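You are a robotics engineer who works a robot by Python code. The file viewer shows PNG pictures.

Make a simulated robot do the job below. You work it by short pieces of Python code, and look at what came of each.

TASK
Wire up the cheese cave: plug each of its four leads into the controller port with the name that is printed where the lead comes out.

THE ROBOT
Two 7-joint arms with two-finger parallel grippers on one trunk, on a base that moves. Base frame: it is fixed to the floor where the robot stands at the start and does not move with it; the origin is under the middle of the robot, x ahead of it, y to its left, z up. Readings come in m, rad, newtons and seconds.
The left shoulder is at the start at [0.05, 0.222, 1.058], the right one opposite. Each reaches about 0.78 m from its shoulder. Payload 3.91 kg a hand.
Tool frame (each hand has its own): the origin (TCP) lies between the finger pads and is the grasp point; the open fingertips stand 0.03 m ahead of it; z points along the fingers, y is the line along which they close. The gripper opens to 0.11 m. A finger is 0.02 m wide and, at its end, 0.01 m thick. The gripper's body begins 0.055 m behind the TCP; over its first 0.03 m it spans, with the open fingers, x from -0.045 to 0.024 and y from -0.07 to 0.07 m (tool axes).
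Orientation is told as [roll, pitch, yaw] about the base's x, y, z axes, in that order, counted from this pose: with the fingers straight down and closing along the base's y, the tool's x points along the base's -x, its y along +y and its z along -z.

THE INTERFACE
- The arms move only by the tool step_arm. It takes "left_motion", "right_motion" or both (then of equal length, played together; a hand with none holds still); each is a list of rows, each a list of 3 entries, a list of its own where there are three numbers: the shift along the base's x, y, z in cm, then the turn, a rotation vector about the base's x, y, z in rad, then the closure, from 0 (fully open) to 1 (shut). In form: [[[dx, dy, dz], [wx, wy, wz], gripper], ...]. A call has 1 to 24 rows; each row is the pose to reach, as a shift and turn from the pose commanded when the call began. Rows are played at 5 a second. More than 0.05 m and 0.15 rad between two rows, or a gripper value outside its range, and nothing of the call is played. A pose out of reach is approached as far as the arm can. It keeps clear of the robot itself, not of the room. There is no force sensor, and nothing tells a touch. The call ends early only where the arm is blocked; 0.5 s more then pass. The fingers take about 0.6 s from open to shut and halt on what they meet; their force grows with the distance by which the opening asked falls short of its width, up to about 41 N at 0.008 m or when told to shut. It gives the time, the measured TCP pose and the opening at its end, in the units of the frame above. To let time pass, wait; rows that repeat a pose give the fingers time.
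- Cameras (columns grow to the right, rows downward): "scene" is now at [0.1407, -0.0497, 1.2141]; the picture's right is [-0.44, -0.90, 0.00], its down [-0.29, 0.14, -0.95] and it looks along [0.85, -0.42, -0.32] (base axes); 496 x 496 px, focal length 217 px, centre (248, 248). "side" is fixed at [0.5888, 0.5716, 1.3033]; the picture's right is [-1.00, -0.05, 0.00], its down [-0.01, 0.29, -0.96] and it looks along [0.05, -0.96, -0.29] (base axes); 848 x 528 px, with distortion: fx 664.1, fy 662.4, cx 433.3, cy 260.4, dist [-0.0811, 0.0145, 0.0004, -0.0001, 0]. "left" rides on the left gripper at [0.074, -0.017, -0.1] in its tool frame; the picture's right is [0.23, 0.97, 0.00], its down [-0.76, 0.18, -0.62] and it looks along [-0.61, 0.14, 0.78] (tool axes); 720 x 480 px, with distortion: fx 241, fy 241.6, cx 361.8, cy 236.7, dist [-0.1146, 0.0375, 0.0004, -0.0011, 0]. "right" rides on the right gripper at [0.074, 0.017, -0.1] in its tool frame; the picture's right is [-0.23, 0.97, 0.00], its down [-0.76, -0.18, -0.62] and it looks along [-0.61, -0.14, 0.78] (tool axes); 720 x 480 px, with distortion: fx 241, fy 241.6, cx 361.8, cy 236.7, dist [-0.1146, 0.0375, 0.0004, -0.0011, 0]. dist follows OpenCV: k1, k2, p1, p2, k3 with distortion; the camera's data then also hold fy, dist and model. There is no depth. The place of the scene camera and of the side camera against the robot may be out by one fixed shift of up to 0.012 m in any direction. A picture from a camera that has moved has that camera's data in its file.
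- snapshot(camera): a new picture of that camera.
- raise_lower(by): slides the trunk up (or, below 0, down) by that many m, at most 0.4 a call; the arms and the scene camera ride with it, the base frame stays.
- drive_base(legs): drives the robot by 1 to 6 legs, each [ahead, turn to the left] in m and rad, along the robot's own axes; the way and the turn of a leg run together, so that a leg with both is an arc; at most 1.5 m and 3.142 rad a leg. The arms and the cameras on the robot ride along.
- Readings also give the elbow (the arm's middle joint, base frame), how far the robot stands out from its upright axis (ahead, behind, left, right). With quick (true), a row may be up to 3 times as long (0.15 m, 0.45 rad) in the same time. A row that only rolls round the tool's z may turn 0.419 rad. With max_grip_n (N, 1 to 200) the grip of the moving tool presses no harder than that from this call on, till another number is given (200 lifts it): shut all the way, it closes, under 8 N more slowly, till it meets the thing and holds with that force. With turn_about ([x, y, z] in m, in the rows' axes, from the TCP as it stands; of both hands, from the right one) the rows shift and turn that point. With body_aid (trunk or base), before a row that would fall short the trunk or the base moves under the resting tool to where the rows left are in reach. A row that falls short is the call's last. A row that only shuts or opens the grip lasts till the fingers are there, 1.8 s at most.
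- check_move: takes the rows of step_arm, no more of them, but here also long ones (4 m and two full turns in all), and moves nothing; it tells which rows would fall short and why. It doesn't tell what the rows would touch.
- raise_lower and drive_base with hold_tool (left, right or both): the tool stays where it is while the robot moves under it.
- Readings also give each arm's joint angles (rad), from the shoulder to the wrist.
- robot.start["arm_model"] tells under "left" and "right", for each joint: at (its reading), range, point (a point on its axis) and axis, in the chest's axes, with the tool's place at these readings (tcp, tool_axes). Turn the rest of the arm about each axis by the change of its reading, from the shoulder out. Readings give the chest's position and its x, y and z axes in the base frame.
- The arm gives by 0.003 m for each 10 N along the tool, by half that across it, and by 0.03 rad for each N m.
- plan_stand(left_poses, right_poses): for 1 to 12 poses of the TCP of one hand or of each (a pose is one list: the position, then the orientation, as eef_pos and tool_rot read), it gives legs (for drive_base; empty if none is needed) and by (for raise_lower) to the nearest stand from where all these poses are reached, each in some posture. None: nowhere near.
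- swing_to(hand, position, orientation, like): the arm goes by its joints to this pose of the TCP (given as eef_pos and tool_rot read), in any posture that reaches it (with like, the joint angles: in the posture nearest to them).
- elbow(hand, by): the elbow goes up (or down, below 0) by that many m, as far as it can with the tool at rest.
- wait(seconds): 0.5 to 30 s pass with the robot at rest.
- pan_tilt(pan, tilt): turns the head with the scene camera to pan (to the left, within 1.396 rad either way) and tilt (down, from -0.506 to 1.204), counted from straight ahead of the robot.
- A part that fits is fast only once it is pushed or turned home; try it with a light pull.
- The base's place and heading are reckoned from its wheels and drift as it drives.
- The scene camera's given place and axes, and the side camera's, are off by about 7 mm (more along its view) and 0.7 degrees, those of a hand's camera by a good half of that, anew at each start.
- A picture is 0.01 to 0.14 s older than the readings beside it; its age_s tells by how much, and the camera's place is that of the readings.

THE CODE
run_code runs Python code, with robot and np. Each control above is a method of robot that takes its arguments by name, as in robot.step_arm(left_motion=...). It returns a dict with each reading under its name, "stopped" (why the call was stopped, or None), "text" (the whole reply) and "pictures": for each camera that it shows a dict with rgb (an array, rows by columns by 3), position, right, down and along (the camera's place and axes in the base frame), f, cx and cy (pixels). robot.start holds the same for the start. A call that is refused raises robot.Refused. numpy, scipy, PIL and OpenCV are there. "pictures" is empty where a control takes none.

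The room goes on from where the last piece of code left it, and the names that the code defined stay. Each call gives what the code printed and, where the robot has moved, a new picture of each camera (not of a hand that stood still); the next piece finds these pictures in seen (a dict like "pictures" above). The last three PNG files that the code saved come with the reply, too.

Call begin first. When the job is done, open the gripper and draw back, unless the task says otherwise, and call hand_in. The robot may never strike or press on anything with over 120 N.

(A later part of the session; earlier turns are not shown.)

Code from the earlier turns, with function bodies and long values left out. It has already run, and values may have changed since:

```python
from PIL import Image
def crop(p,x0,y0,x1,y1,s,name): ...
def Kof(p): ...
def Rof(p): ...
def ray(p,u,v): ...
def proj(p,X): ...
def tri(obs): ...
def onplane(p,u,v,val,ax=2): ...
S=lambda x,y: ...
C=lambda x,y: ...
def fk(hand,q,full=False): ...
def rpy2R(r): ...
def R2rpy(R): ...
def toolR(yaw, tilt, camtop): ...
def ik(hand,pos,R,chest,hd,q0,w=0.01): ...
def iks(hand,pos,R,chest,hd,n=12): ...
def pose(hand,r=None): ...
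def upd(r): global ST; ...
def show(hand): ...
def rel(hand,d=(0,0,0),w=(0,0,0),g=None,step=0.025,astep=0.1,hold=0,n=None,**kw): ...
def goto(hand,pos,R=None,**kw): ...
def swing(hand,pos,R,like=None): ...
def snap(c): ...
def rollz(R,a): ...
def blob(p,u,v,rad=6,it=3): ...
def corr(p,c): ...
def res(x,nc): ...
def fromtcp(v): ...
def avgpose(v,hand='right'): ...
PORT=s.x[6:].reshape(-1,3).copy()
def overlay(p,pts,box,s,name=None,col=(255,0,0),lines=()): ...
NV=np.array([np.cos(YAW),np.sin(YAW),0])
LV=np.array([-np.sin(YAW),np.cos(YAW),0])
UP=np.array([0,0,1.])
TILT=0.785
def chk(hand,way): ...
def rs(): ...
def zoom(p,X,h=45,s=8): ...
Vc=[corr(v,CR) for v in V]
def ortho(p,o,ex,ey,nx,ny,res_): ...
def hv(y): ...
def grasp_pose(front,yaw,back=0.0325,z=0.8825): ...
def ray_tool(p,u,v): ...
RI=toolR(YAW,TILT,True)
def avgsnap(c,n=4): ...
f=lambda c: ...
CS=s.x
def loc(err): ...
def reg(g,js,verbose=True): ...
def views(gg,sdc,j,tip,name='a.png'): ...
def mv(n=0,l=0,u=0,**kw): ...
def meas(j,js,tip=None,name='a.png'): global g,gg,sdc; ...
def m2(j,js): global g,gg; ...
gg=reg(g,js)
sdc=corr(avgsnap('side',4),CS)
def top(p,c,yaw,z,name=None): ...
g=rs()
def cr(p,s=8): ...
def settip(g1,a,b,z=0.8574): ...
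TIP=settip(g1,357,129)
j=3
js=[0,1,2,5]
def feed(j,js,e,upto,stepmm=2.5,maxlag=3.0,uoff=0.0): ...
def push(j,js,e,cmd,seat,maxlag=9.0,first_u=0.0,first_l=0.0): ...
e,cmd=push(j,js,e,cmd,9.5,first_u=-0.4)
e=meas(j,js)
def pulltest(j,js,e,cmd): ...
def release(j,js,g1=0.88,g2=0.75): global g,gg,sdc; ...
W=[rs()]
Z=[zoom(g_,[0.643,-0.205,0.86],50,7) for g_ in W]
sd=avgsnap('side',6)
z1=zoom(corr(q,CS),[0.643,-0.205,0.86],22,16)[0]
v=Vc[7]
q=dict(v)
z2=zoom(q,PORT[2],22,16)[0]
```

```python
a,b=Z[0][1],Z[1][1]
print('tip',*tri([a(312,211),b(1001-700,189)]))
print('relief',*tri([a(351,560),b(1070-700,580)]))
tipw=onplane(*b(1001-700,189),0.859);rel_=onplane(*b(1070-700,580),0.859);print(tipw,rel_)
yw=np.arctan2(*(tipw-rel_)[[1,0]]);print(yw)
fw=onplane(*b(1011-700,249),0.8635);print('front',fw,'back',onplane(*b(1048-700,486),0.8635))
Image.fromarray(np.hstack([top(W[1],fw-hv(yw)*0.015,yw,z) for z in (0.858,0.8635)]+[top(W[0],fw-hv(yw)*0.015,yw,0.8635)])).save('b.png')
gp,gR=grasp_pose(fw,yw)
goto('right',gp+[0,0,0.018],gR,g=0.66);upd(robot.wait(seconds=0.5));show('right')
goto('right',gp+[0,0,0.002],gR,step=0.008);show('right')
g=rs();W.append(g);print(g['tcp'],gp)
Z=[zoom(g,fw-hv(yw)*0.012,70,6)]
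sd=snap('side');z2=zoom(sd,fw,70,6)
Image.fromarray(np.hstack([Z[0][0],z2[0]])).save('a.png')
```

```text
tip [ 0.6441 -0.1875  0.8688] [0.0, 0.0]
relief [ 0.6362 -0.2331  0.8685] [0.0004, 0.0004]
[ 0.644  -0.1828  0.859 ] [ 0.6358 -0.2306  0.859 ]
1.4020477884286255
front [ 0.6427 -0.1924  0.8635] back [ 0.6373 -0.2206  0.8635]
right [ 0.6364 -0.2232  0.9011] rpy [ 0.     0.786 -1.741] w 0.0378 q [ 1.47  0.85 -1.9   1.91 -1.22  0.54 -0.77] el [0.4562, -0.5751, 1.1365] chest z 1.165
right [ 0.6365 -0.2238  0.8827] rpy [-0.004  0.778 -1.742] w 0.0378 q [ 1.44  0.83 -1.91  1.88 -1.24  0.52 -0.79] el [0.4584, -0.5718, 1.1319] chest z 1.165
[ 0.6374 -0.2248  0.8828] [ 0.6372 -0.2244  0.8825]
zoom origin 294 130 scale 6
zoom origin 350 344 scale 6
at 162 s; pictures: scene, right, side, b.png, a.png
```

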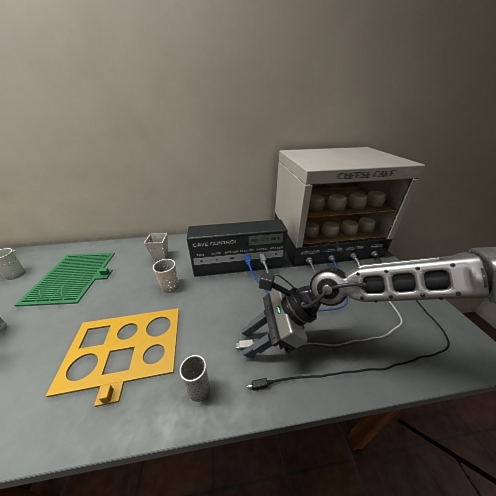

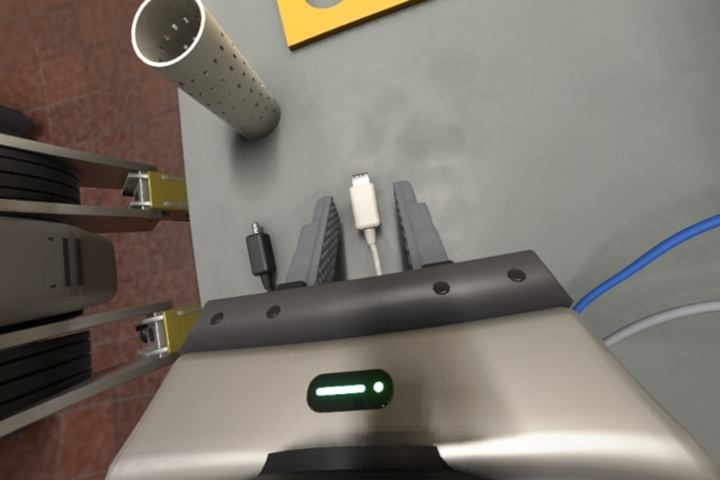

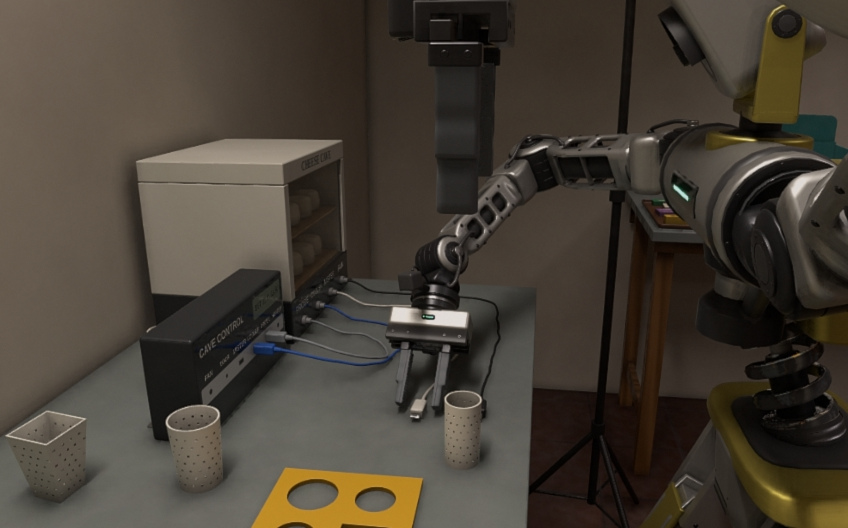

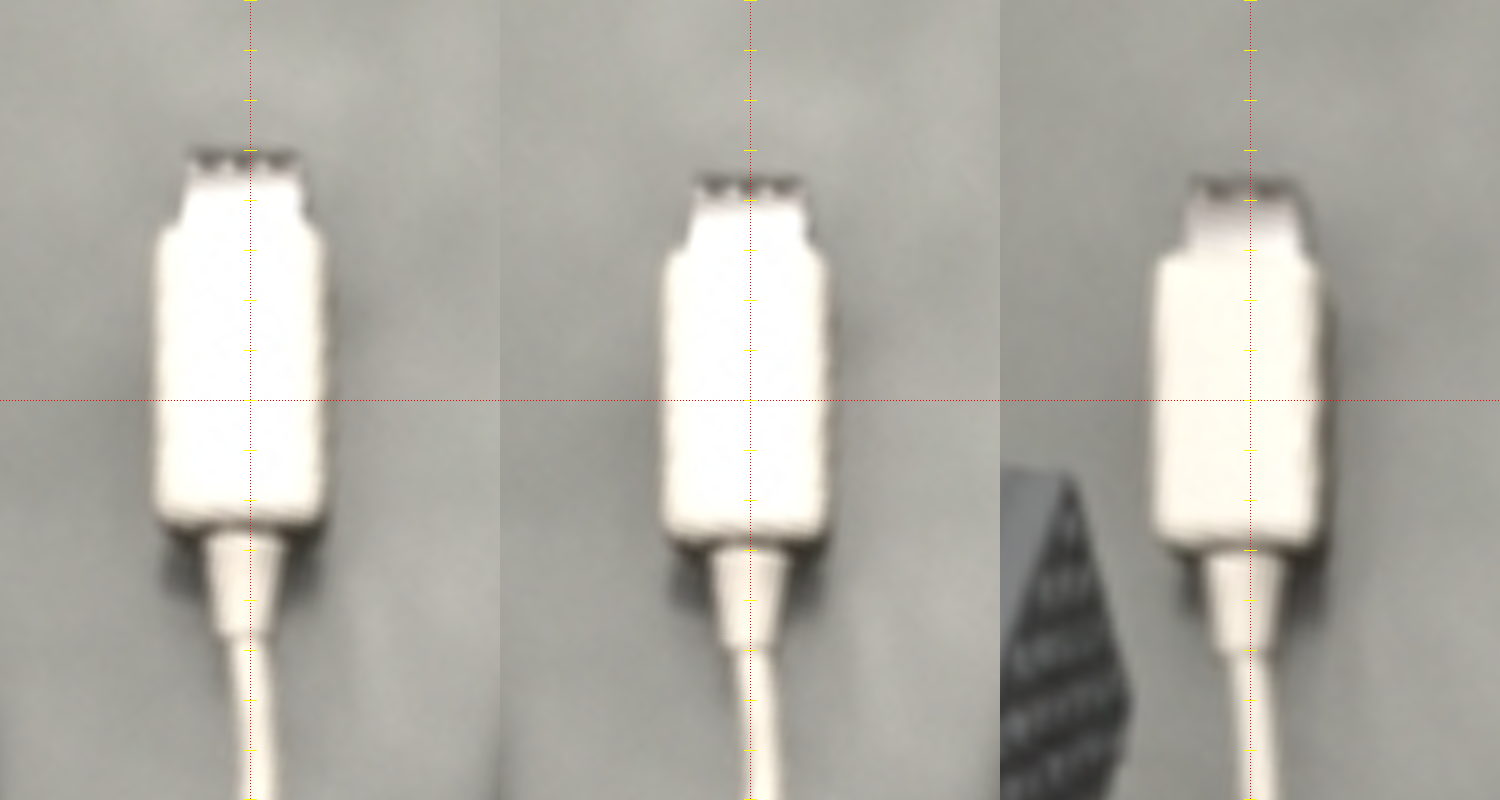

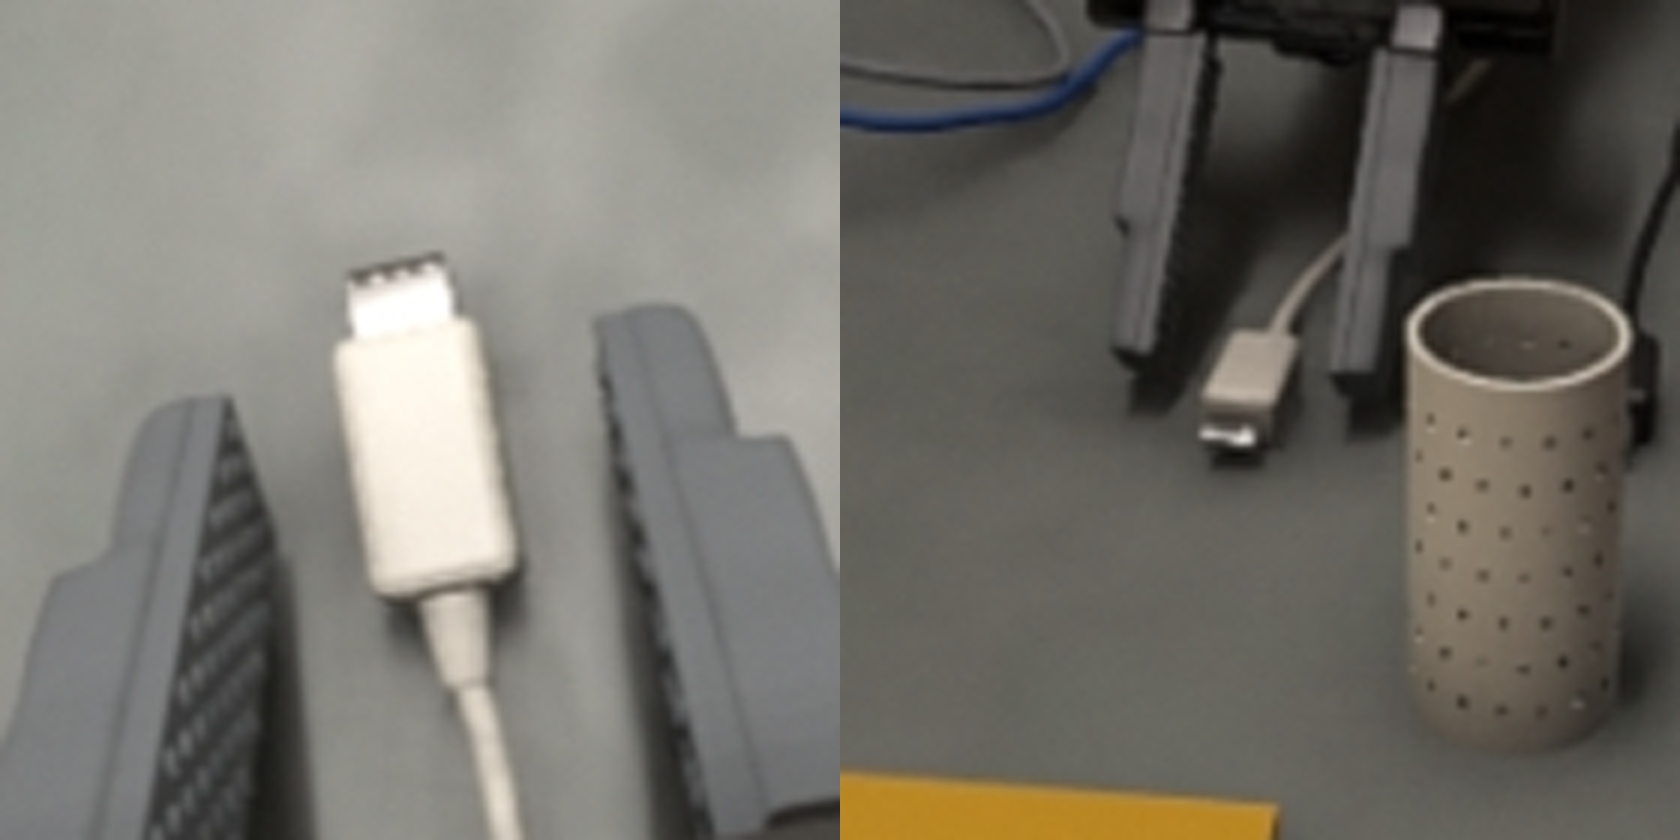

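```python
for g_ in (0.75,0.82): rel('right',g=g_,hold=1)
rel('right',g=1.0,hold=3);show('right')
g1=rs();print(g1['tcp'])
rel('right',[0,0,0.03],step=0.01);show('right')
g2=rs()
Image.fromarray(np.hstack([cr(g1),cr(g2)])).save('a.png')
```

```text
right [ 0.6366 -0.2237  0.883 ] rpy [-0.004  0.778 -1.742] w 0.0157 q [ 1.44  0.83 -1.91  1.88 -1.24  0.52 -0.79] el [0.4584, -0.5718, 1.1319] chest z 1.165
[ 0.6374 -0.2248  0.8828]
right [ 0.637  -0.2254  0.9131] rpy [-0.003  0.776 -1.743] w 0.0157 q [ 1.5   0.86 -1.88  1.93 -1.23  0.57 -0.74] el [0.4508, -0.5782, 1.1446] chest z 1.165
at 167 s; pictures: scene, right, side, a.png
```

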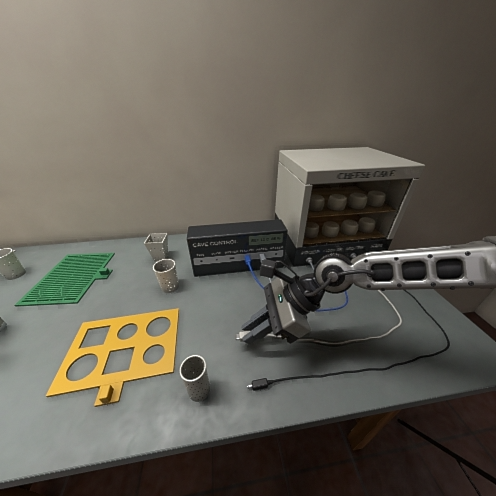

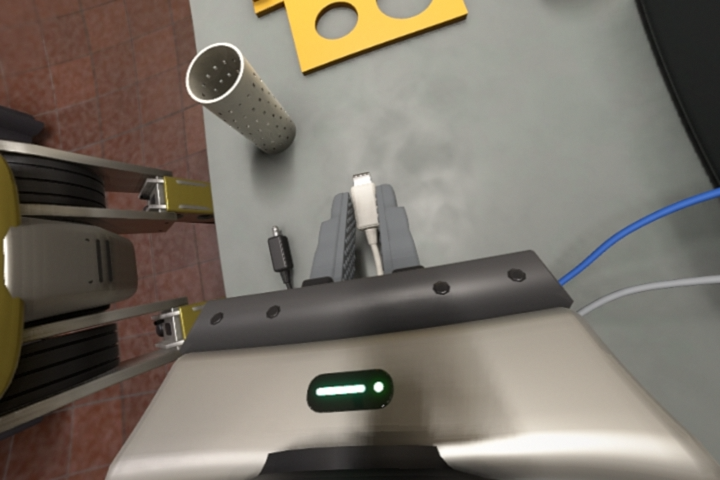

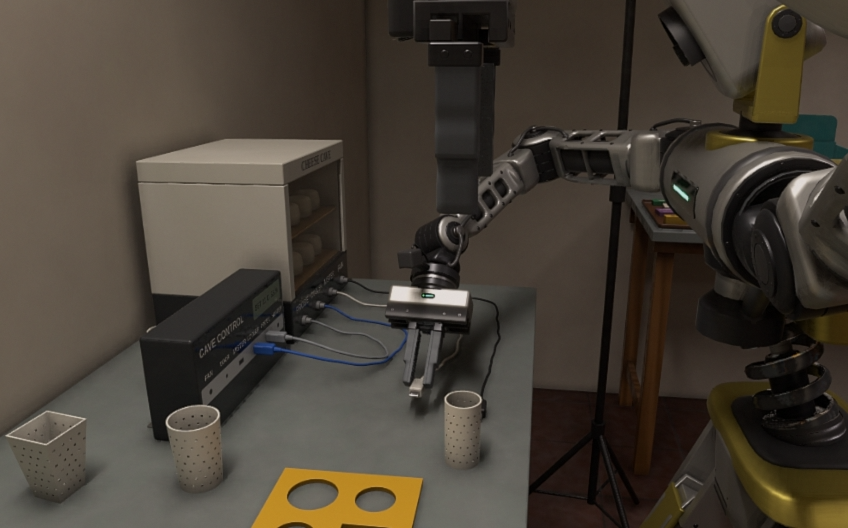

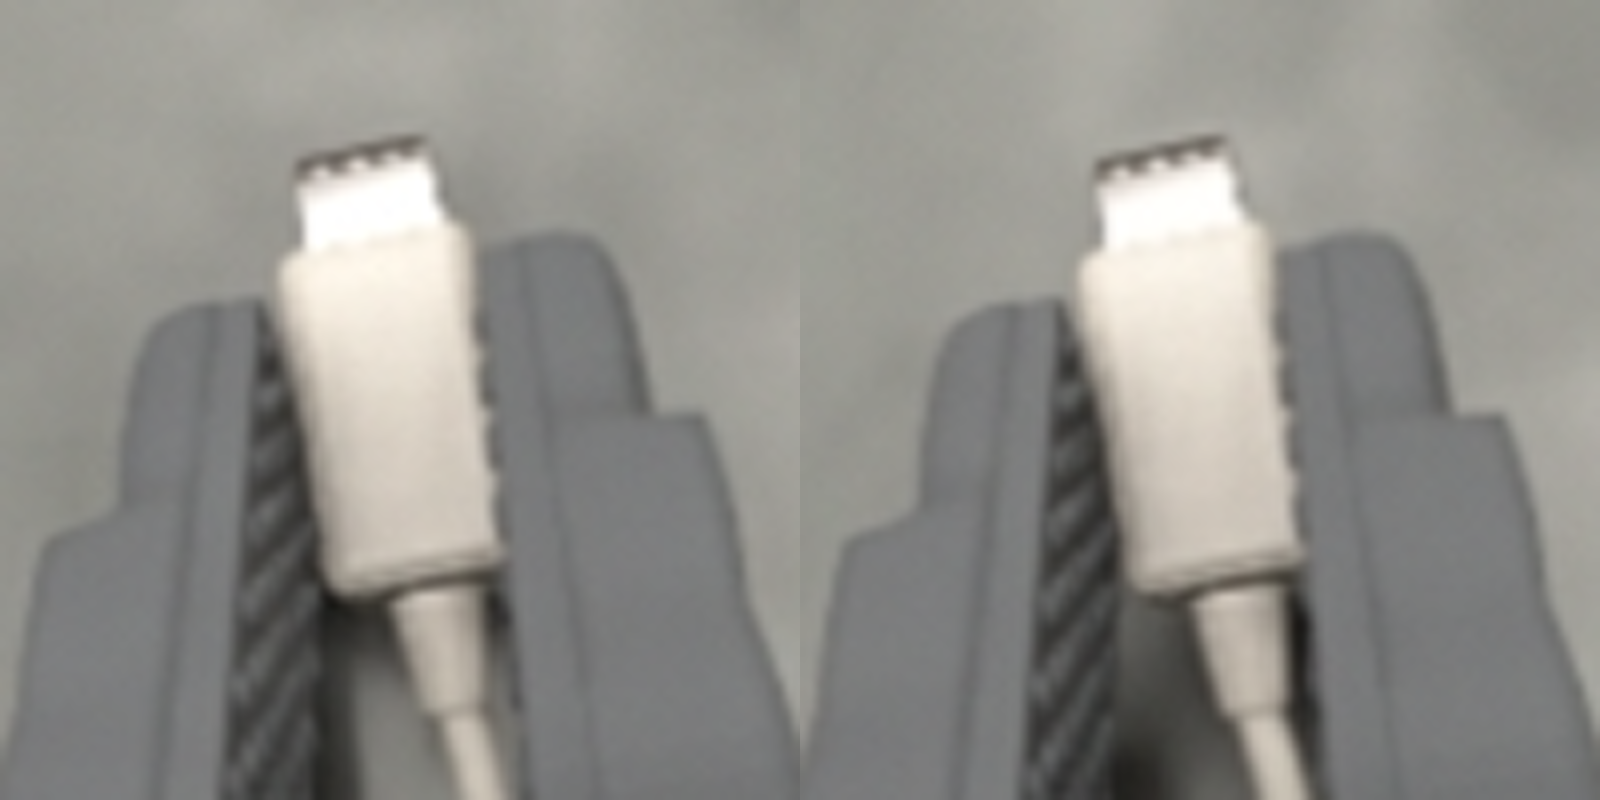

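```python
TIP=settip(g1,360,147,0.8585)+RI.T@np.array([0,0,-0.001])
j=2;js=[0,1,5]
goto('right',[0.68,-0.21,0.955],toolR(1.0,TILT,True),step=0.015,astep=0.07);show('right')
goto('right',[0.73,-0.205,0.955],toolR(0.4,TILT,True),step=0.015,astep=0.07);show('right')
goto('right',PORT[j]-NV*0.045-RI@TIP+[0,0,0.003],RI,step=0.015,astep=0.07);show('right')
upd(robot.wait(seconds=0.5))
goto('right',PORT[j]-NV*0.02-RI@TIP,RI,step=0.008);show('right')
e=meas(j,[0,1,2,5])
```

```text
tip world [ 0.6444 -0.1839  0.8585] TIP [0.0126 0.0001 0.0465] [ 41.7305  -0.0988 -23.9945]
right [ 0.6809 -0.2098  0.9551] rpy [ 0.002  0.789 -2.129] w 0.0157 q [ 1.73  0.76 -2.02  2.   -1.81  0.44  0.26] el [0.4725, -0.5578, 1.1919] chest z 1.1645
right [ 0.7299 -0.2056  0.9545] rpy [ 0.001  0.784 -2.751] w 0.0157 q [ 1.52  0.6  -1.79  1.96 -2.44  0.95  1.21] el [0.5058, -0.5231, 1.1526] chest z 1.1676
right [ 0.7922 -0.2153  0.9394] rpy [0.005 0.783 3.025] w 0.0157 q [ 1.48  0.36 -1.74  1.66 -2.48  1.27  1.54] el [0.5401, -0.4558, 1.1293] chest z 1.16
right [ 0.8197 -0.2189  0.9342] rpy [0.003 0.784 3.029] w 0.0157 q [ 1.46  0.33 -1.73  1.53 -2.46  1.2   1.47] el [0.5439, -0.4487, 1.1275] chest z 1.16
reg [0, 1, 2, 5] [ 0.05 -0.48  0.44] res [ 0.15 -0.08 -0.01  0.04 -0.22 -0.01  0.11  0.03]
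tip err (n,l,u) mm [-19.71   0.07  -1.65] | by readings [-19.76   0.55  -2.09] rot err [-0.0001 -0.0001  0.0021] w 0.0157 chest 1.16
at 176 s; pictures: scene, right, side, a.png
```

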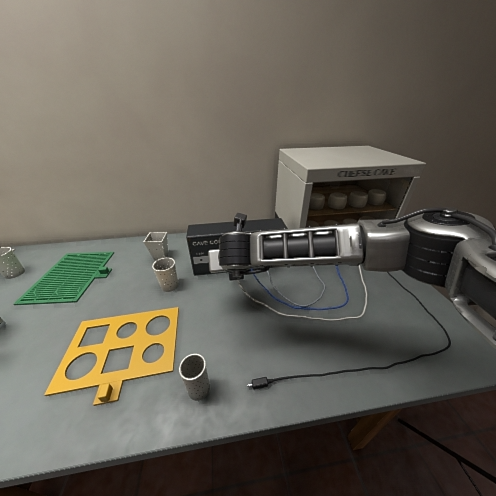

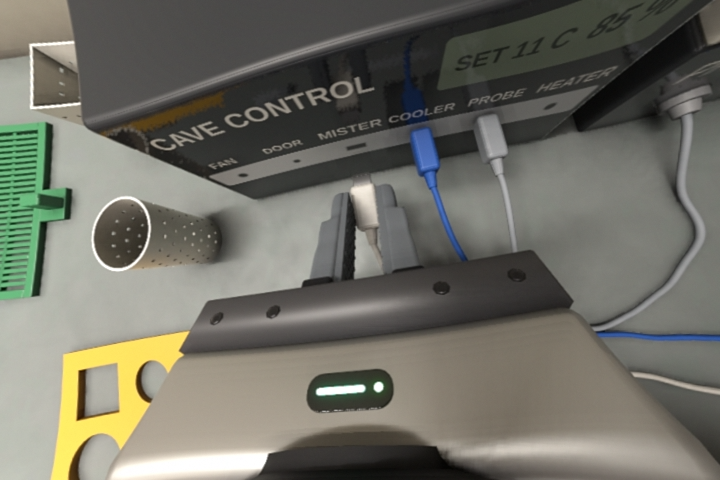

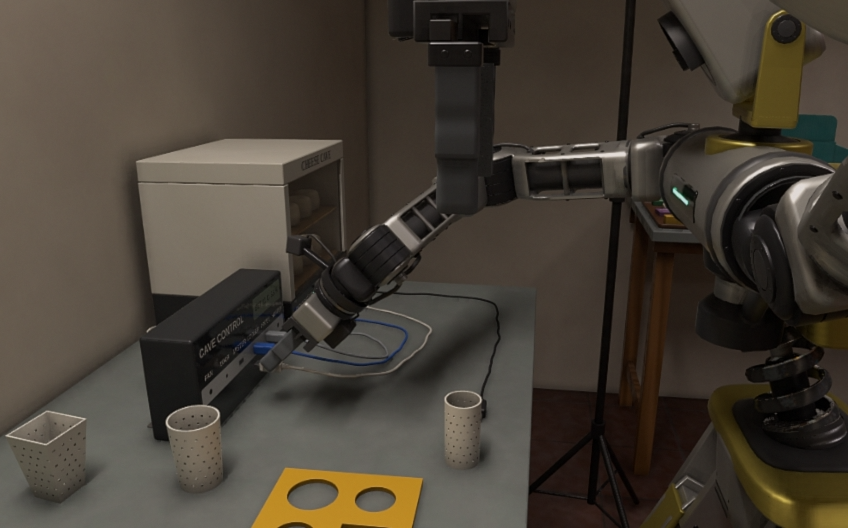

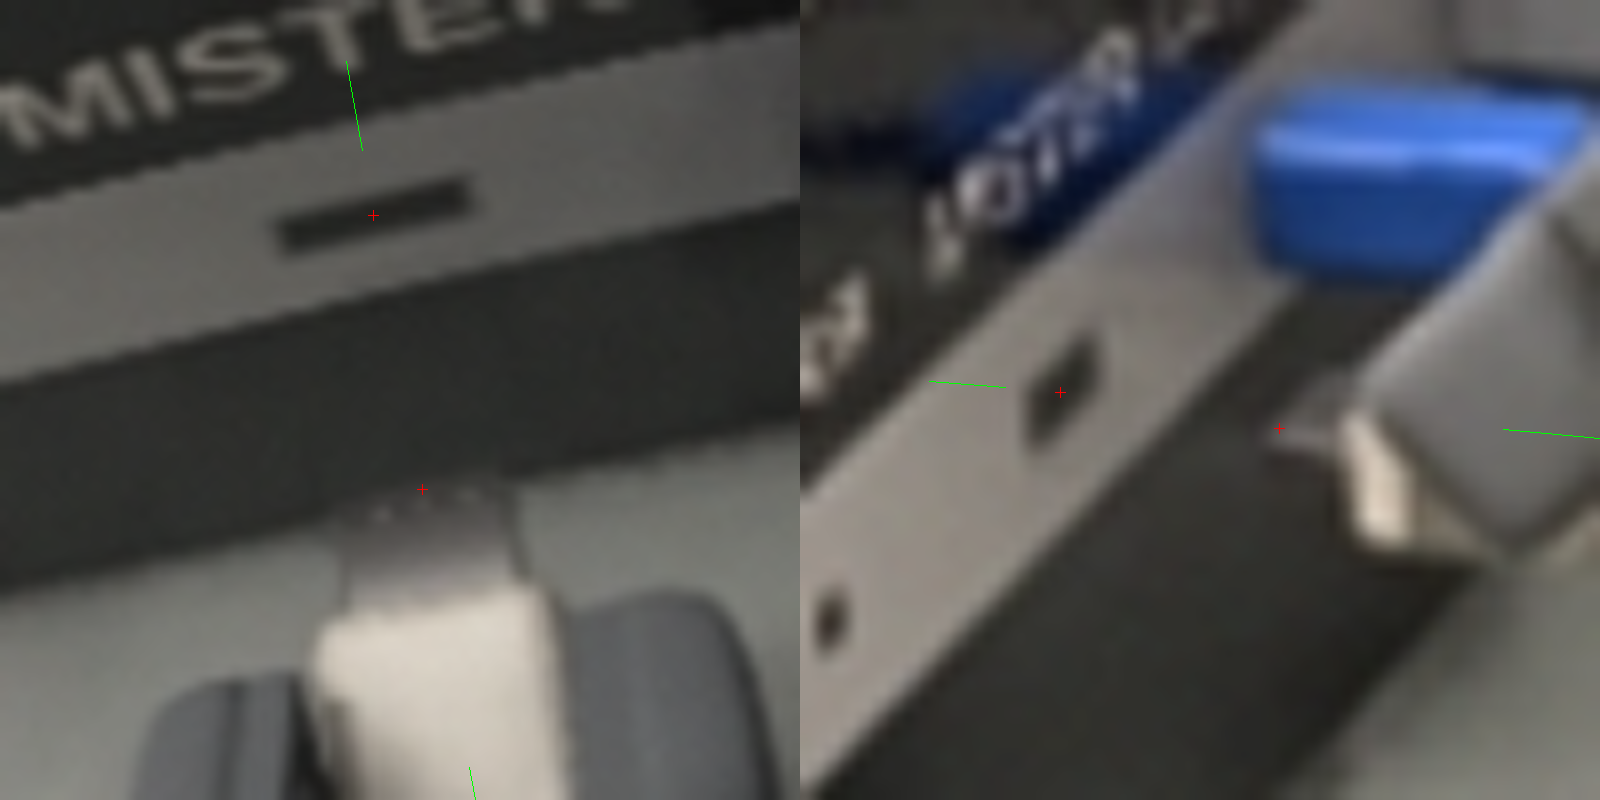

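```python
mv(8,0,0.3);e=m2(j,js)
mv(4,-0.5*e[1],-0.4*e[2]);e=m2(j,js)
mv(min(3.5,-e[0]-3),-0.4*e[1],-0.3*e[2]);e=meas(j,js)
def wire(boxes,name='b.png'):
    T=gg['tcp']+gg['R']@TIP;Rp=gg['R']@RI.T;n,l,u=Rp@NV,Rp@LV,Rp@UP;L=[]
    for s0,s1,w,h in boxes:
        c=lambda s,a,b:T+(n*s+l*a*w/2+u*b*h/2)/1000
        for s in (s0,s1): L+=[(c(s,1,1),c(s,1,-1)),(c(s,1,1),c(s,-1,1))]
        L+=[(c(s0,1,1),c(s1,1,1)),(c(s0,1,-1),c(s1,1,-1)),(c(s0,-1,1),c(s1,-1,1))]
    out=[]
    for p,h,s in ((gg,40,10),(sdc,25,16)):
        uu,vv=np.round(proj(p,PORT[j]-NV*0.014)).astype(int);q=dict(p)
        q['rgb']=np.clip(p['rgb'].astype(float)*(2.0 if p is sdc else 1.4),0,255).astype(np.uint8)
        out.append(overlay(q,[],(uu-h,vv-h,uu+h,vv+h),s,lines=L))
    Image.fromarray(np.hstack(out)).save(name)
wire([(0,-10,12,4.5),(-10,-40,16,12)])
```

```text
tip [-11.14   0.49  -0.74] rd [-10.35   0.54  -0.5 ] rot [-0.0025  0.0007  0.0005] [1.464, 0.316, -1.726, 1.491, -2.456, 1.178, 1.45] [0.2404, -0.1154, 1.16]
  tip [-7.59 -0.3   0.5 ] rd [-7.88 -0.31  0.73] rot [-0.0021  0.0016  0.0009] [1.466, 0.314, -1.723, 1.477, -2.45, 1.169, 1.438] [0.2404, -0.1154, 1.16]
reg [0, 1, 5] [-0.08 -0.3   0.52] res [-0.   -0.02 -0.02 -0.01  0.04  0.03]
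tip err (n,l,u) mm [-4.24 -0.76  0.42] | by readings [-4.16 -0.46 -0.1 ] rot err [-0.0018 -0.0009  0.0007] w 0.0157 chest 1.16
at 179 s; pictures: scene, right, side, a.png, b.png
```

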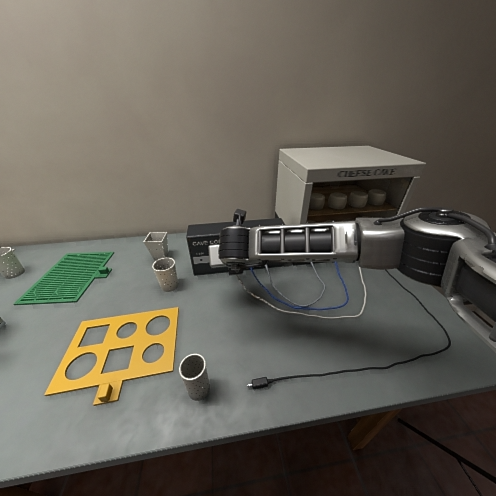

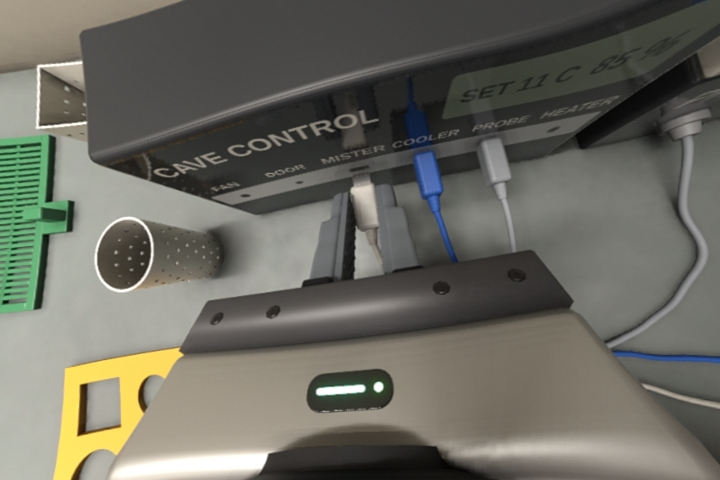

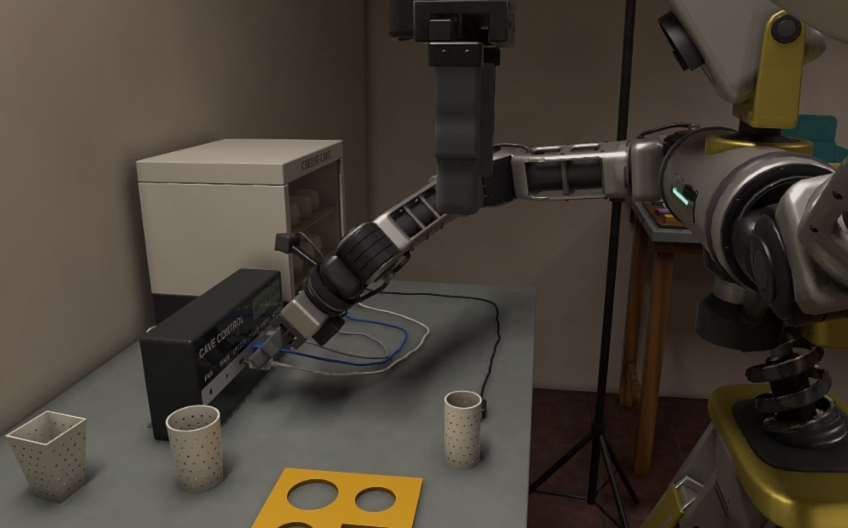

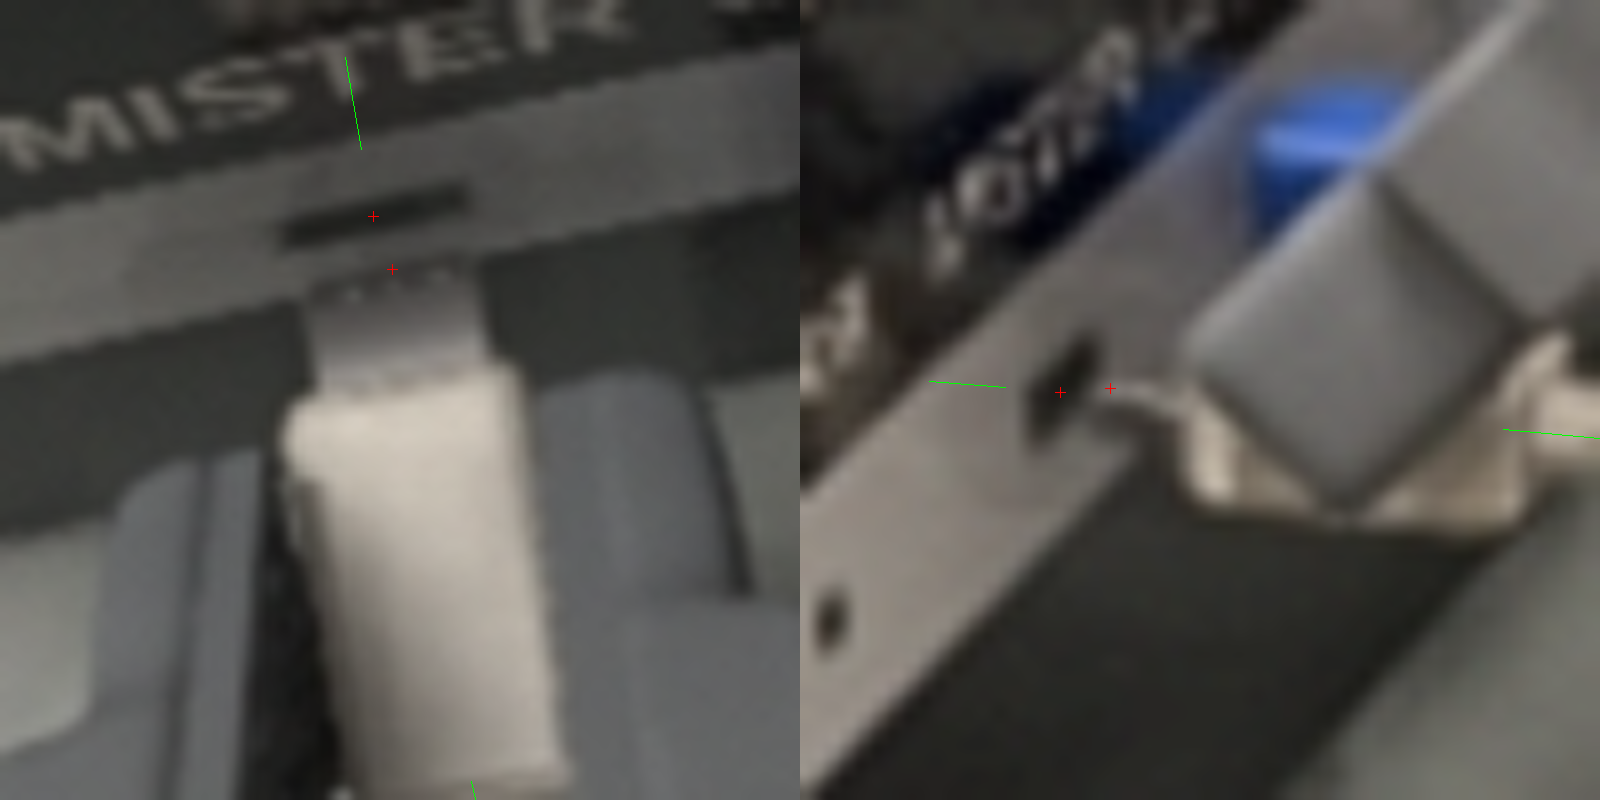

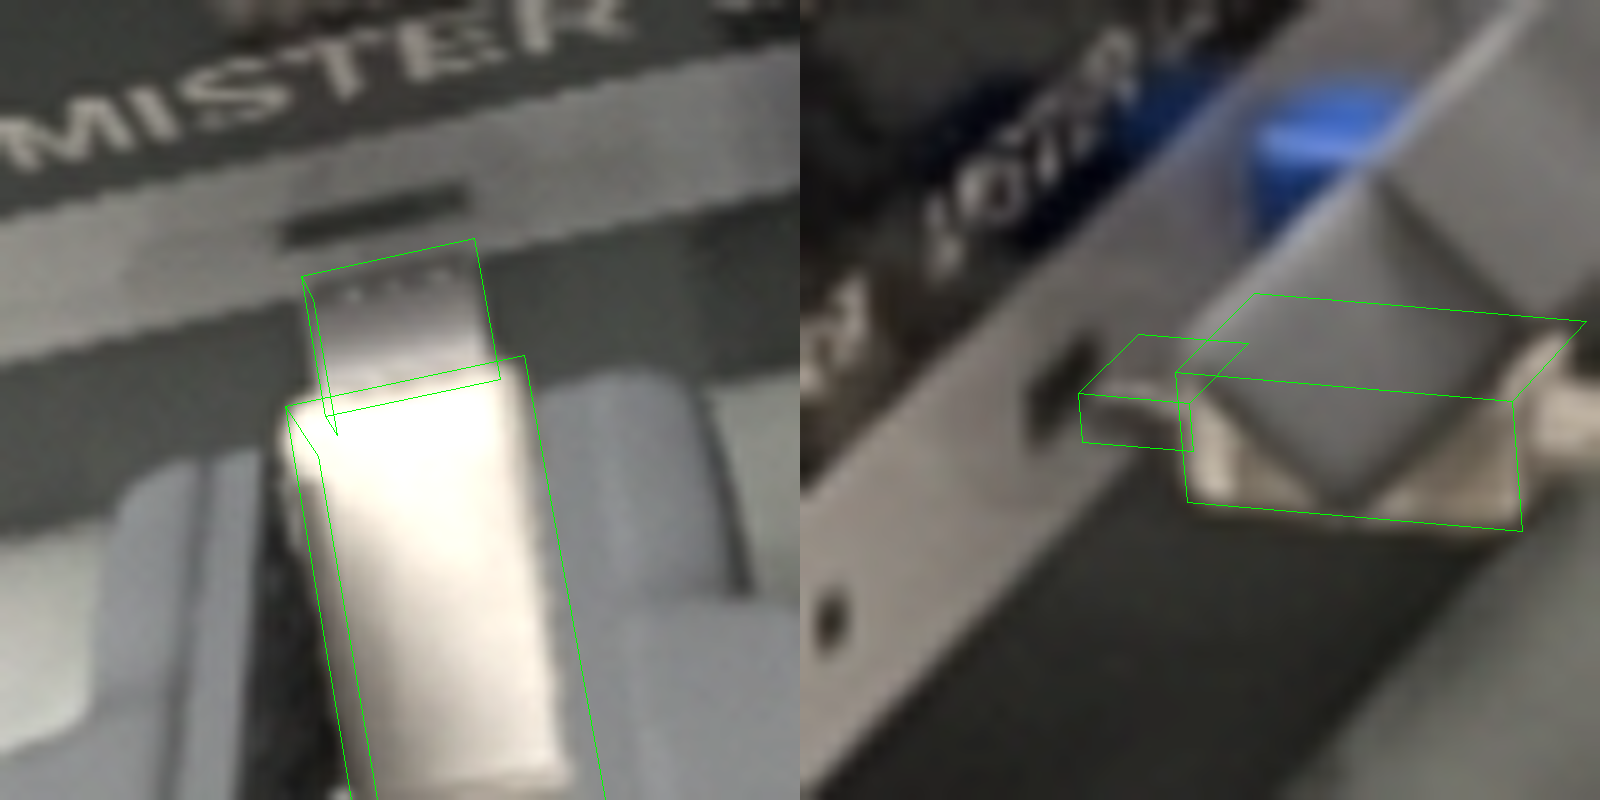

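```python
mv(1.0,0.5,0);e=m2(j,js)
for k in range(3):
    if abs(e[1])<0.5 and abs(e[2])<0.7: break
    mv(0.4,-0.5*e[1],-0.3*e[2]);e=m2(j,js)
e,cmd=feed(j,js,e,3.0,1.5)
e=meas(j,js)
```

```text
tip [-3.18  0.23  0.36] rd [-3.4   0.63  0.94] rot [-0.0019 -0.0008  0.0007] [1.464, 0.305, -1.721, 1.452, -2.445, 1.159, 1.426] [0.2404, -0.1154, 1.16]
  tip [-2.16  0.09  0.12] rd [-2.04  0.89 -0.32] rot [-0.0019 -0.0014  0.0008] [1.464, 0.305, -1.721, 1.449, -2.445, 1.157, 1.424] [0.2404, -0.1154, 1.16]
   cmd -1.7 lag 0.5
  tip [-0.31  0.05  0.08] rd [-0.77  0.24 -0.08] rot [-0.0024 -0.0001  0.0007] [1.463, 0.302, -1.719, 1.438, -2.442, 1.152, 1.419] [0.2404, -0.1154, 1.16]
   cmd -0.2 lag 0.1
  tip [ 0.99 -0.32  0.02] rd [ 1.04 -0.97 -0.96] rot [-0.0018  0.0013  0.001 ] [1.463, 0.3, -1.719, 1.431, -2.438, 1.148, 1.412] [0.2402, -0.1154, 1.16]
   cmd 1.3 lag 0.3
  tip [ 2.01 -0.44  0.04] rd [ 2.49 -0.02 -0.31] rot [-0.0011  0.0035  0.0025] [1.463, 0.298, -1.717, 1.424, -2.435, 1.145, 1.407] [0.2401, -0.1153, 1.16]
   cmd 2.8 lag 0.8
  tip [ 2.52 -0.26  0.  ] rd [ 2.44  0.15 -0.36] rot [-0.0024  0.0053  0.0006] [1.463, 0.295, -1.717, 1.417, -2.433, 1.147, 1.405] [0.2401, -0.1167, 1.16]
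   cmd 4.3 lag 1.8
  tip [ 3.26 -0.08  0.05] rd [3.72 0.14 0.11] rot [-0.0021  0.0087 -0.0004] [1.464, 0.293, -1.716, 1.412, -2.426, 1.147, 1.398] [0.2401, -0.1167, 1.16]
   cmd 5.8 lag 2.6
reg [0, 1, 5] [-0.46 -0.28 -0.06] res [ 0.08 -0.09 -0.1   0.01  0.05  0.09]
tip err (n,l,u) mm [ 3.26 -0.1   0.04] | by readings [3.72 0.18 0.11] rot err [-0.0021  0.0087 -0.0005] w 0.0157 chest 1.16
at 187 s; pictures: scene, right, side, a.png
```

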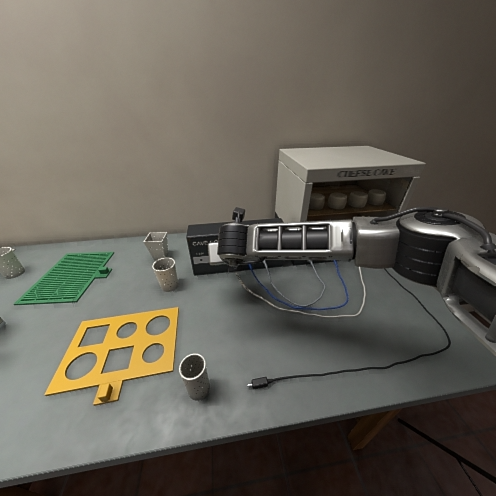

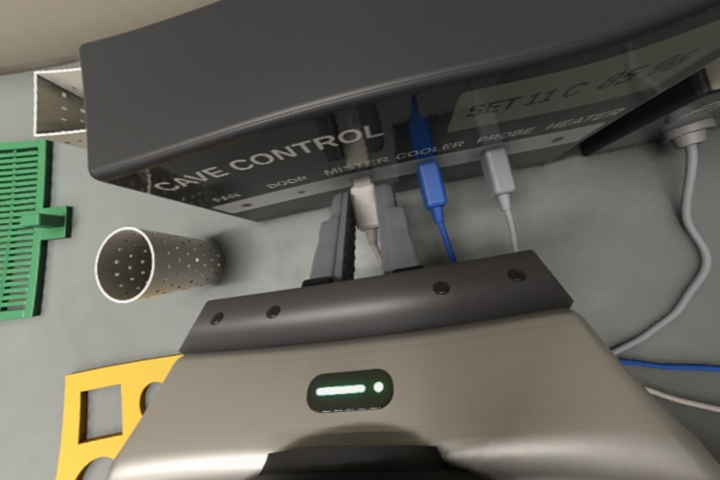

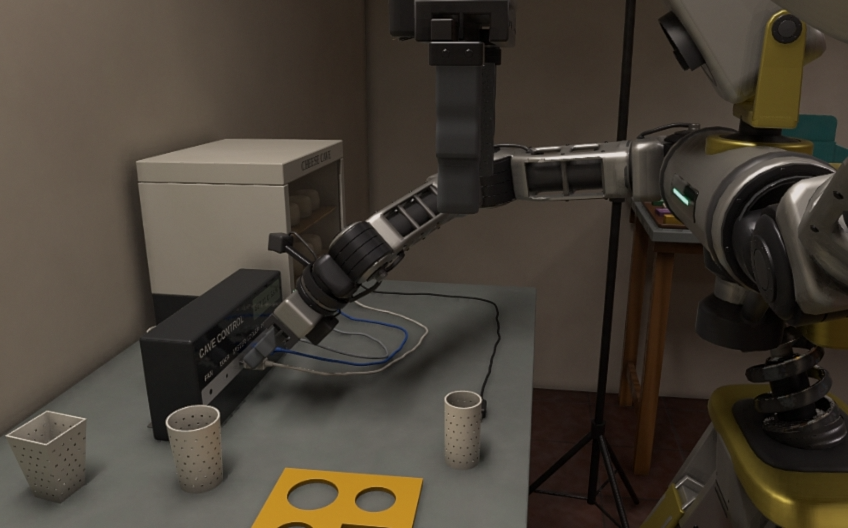

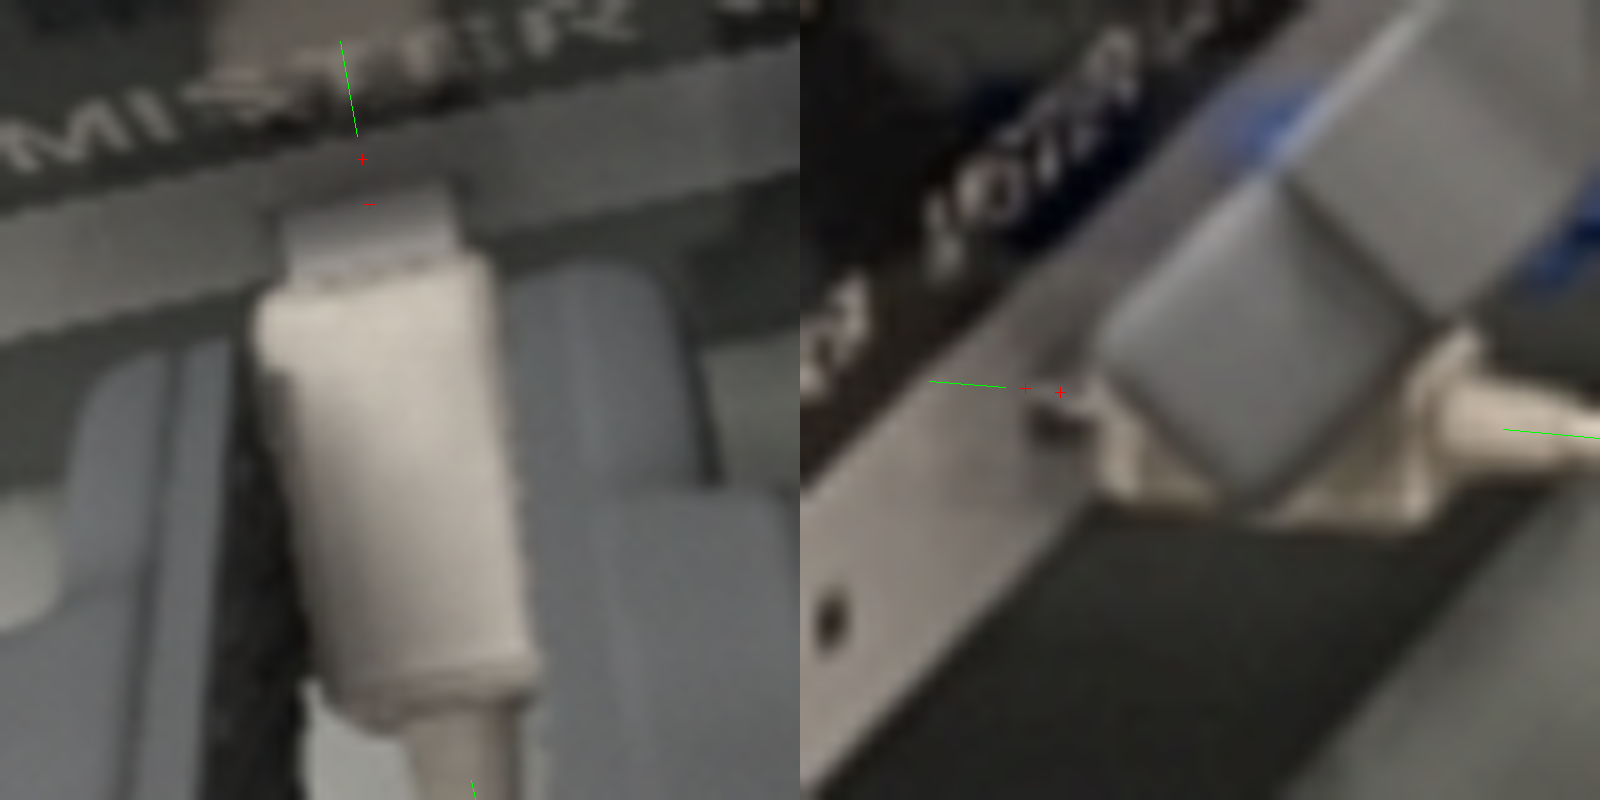

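```python
e,cmd=push(j,js,e,cmd,8.5,maxlag=9.0)
e=meas(j,js)
```

```text
tip [ 3.96  0.1  -0.01] rd [ 3.98  0.79 -0.09] rot [-0.0024  0.0107 -0.0016] [1.464, 0.29, -1.714, 1.405, -2.421, 1.145, 1.393] [0.2399, -0.1167, 1.16]
   cmd 7.8 lag 3.9
  tip [ 4.58  0.14 -0.01] rd [4.89 0.07 0.09] rot [-0.0021  0.0131 -0.0009] [1.464, 0.288, -1.714, 1.398, -2.417, 1.143, 1.388] [0.2397, -0.1167, 1.16]
   cmd 9.8 lag 5.2
  tip [ 5.26  0.18 -0.02] rd [5.84 0.45 0.43] rot [-0.0022  0.0154 -0.0016] [1.464, 0.286, -1.712, 1.393, -2.412, 1.141, 1.382] [0.2388, -0.116, 1.1604]
   cmd 11.8 lag 6.6
  tip [ 9.2   0.17 -0.07] rd [ 9.38  0.53 -0.63] rot [-0.0025  0.0132  0.002 ] [1.463, 0.281, -1.71, 1.375, -2.412, 1.131, 1.374] [0.2391, -0.116, 1.1604]
   cmd 13.8 lag 4.6
  tip [ 9.24  0.19 -0.11] rd [ 9.42  0.48 -0.7 ] rot [-0.0034  0.0149  0.0008] [1.463, 0.279, -1.71, 1.37, -2.409, 1.129, 1.37] [0.2385, -0.1161, 1.1604]
   cmd 15.8 lag 6.6
reg [0, 1, 5] [-0.17 -0.32  0.56] res [ 0.07 -0.23 -0.17 -0.04  0.11  0.25]
tip err (n,l,u) mm [ 9.25  0.2  -0.15] | by readings [ 9.41  0.52 -0.71] rot err [-0.0034  0.0149  0.0009] w 0.0157 chest 1.1604
at 192 s; pictures: scene, right, side, a.png
```

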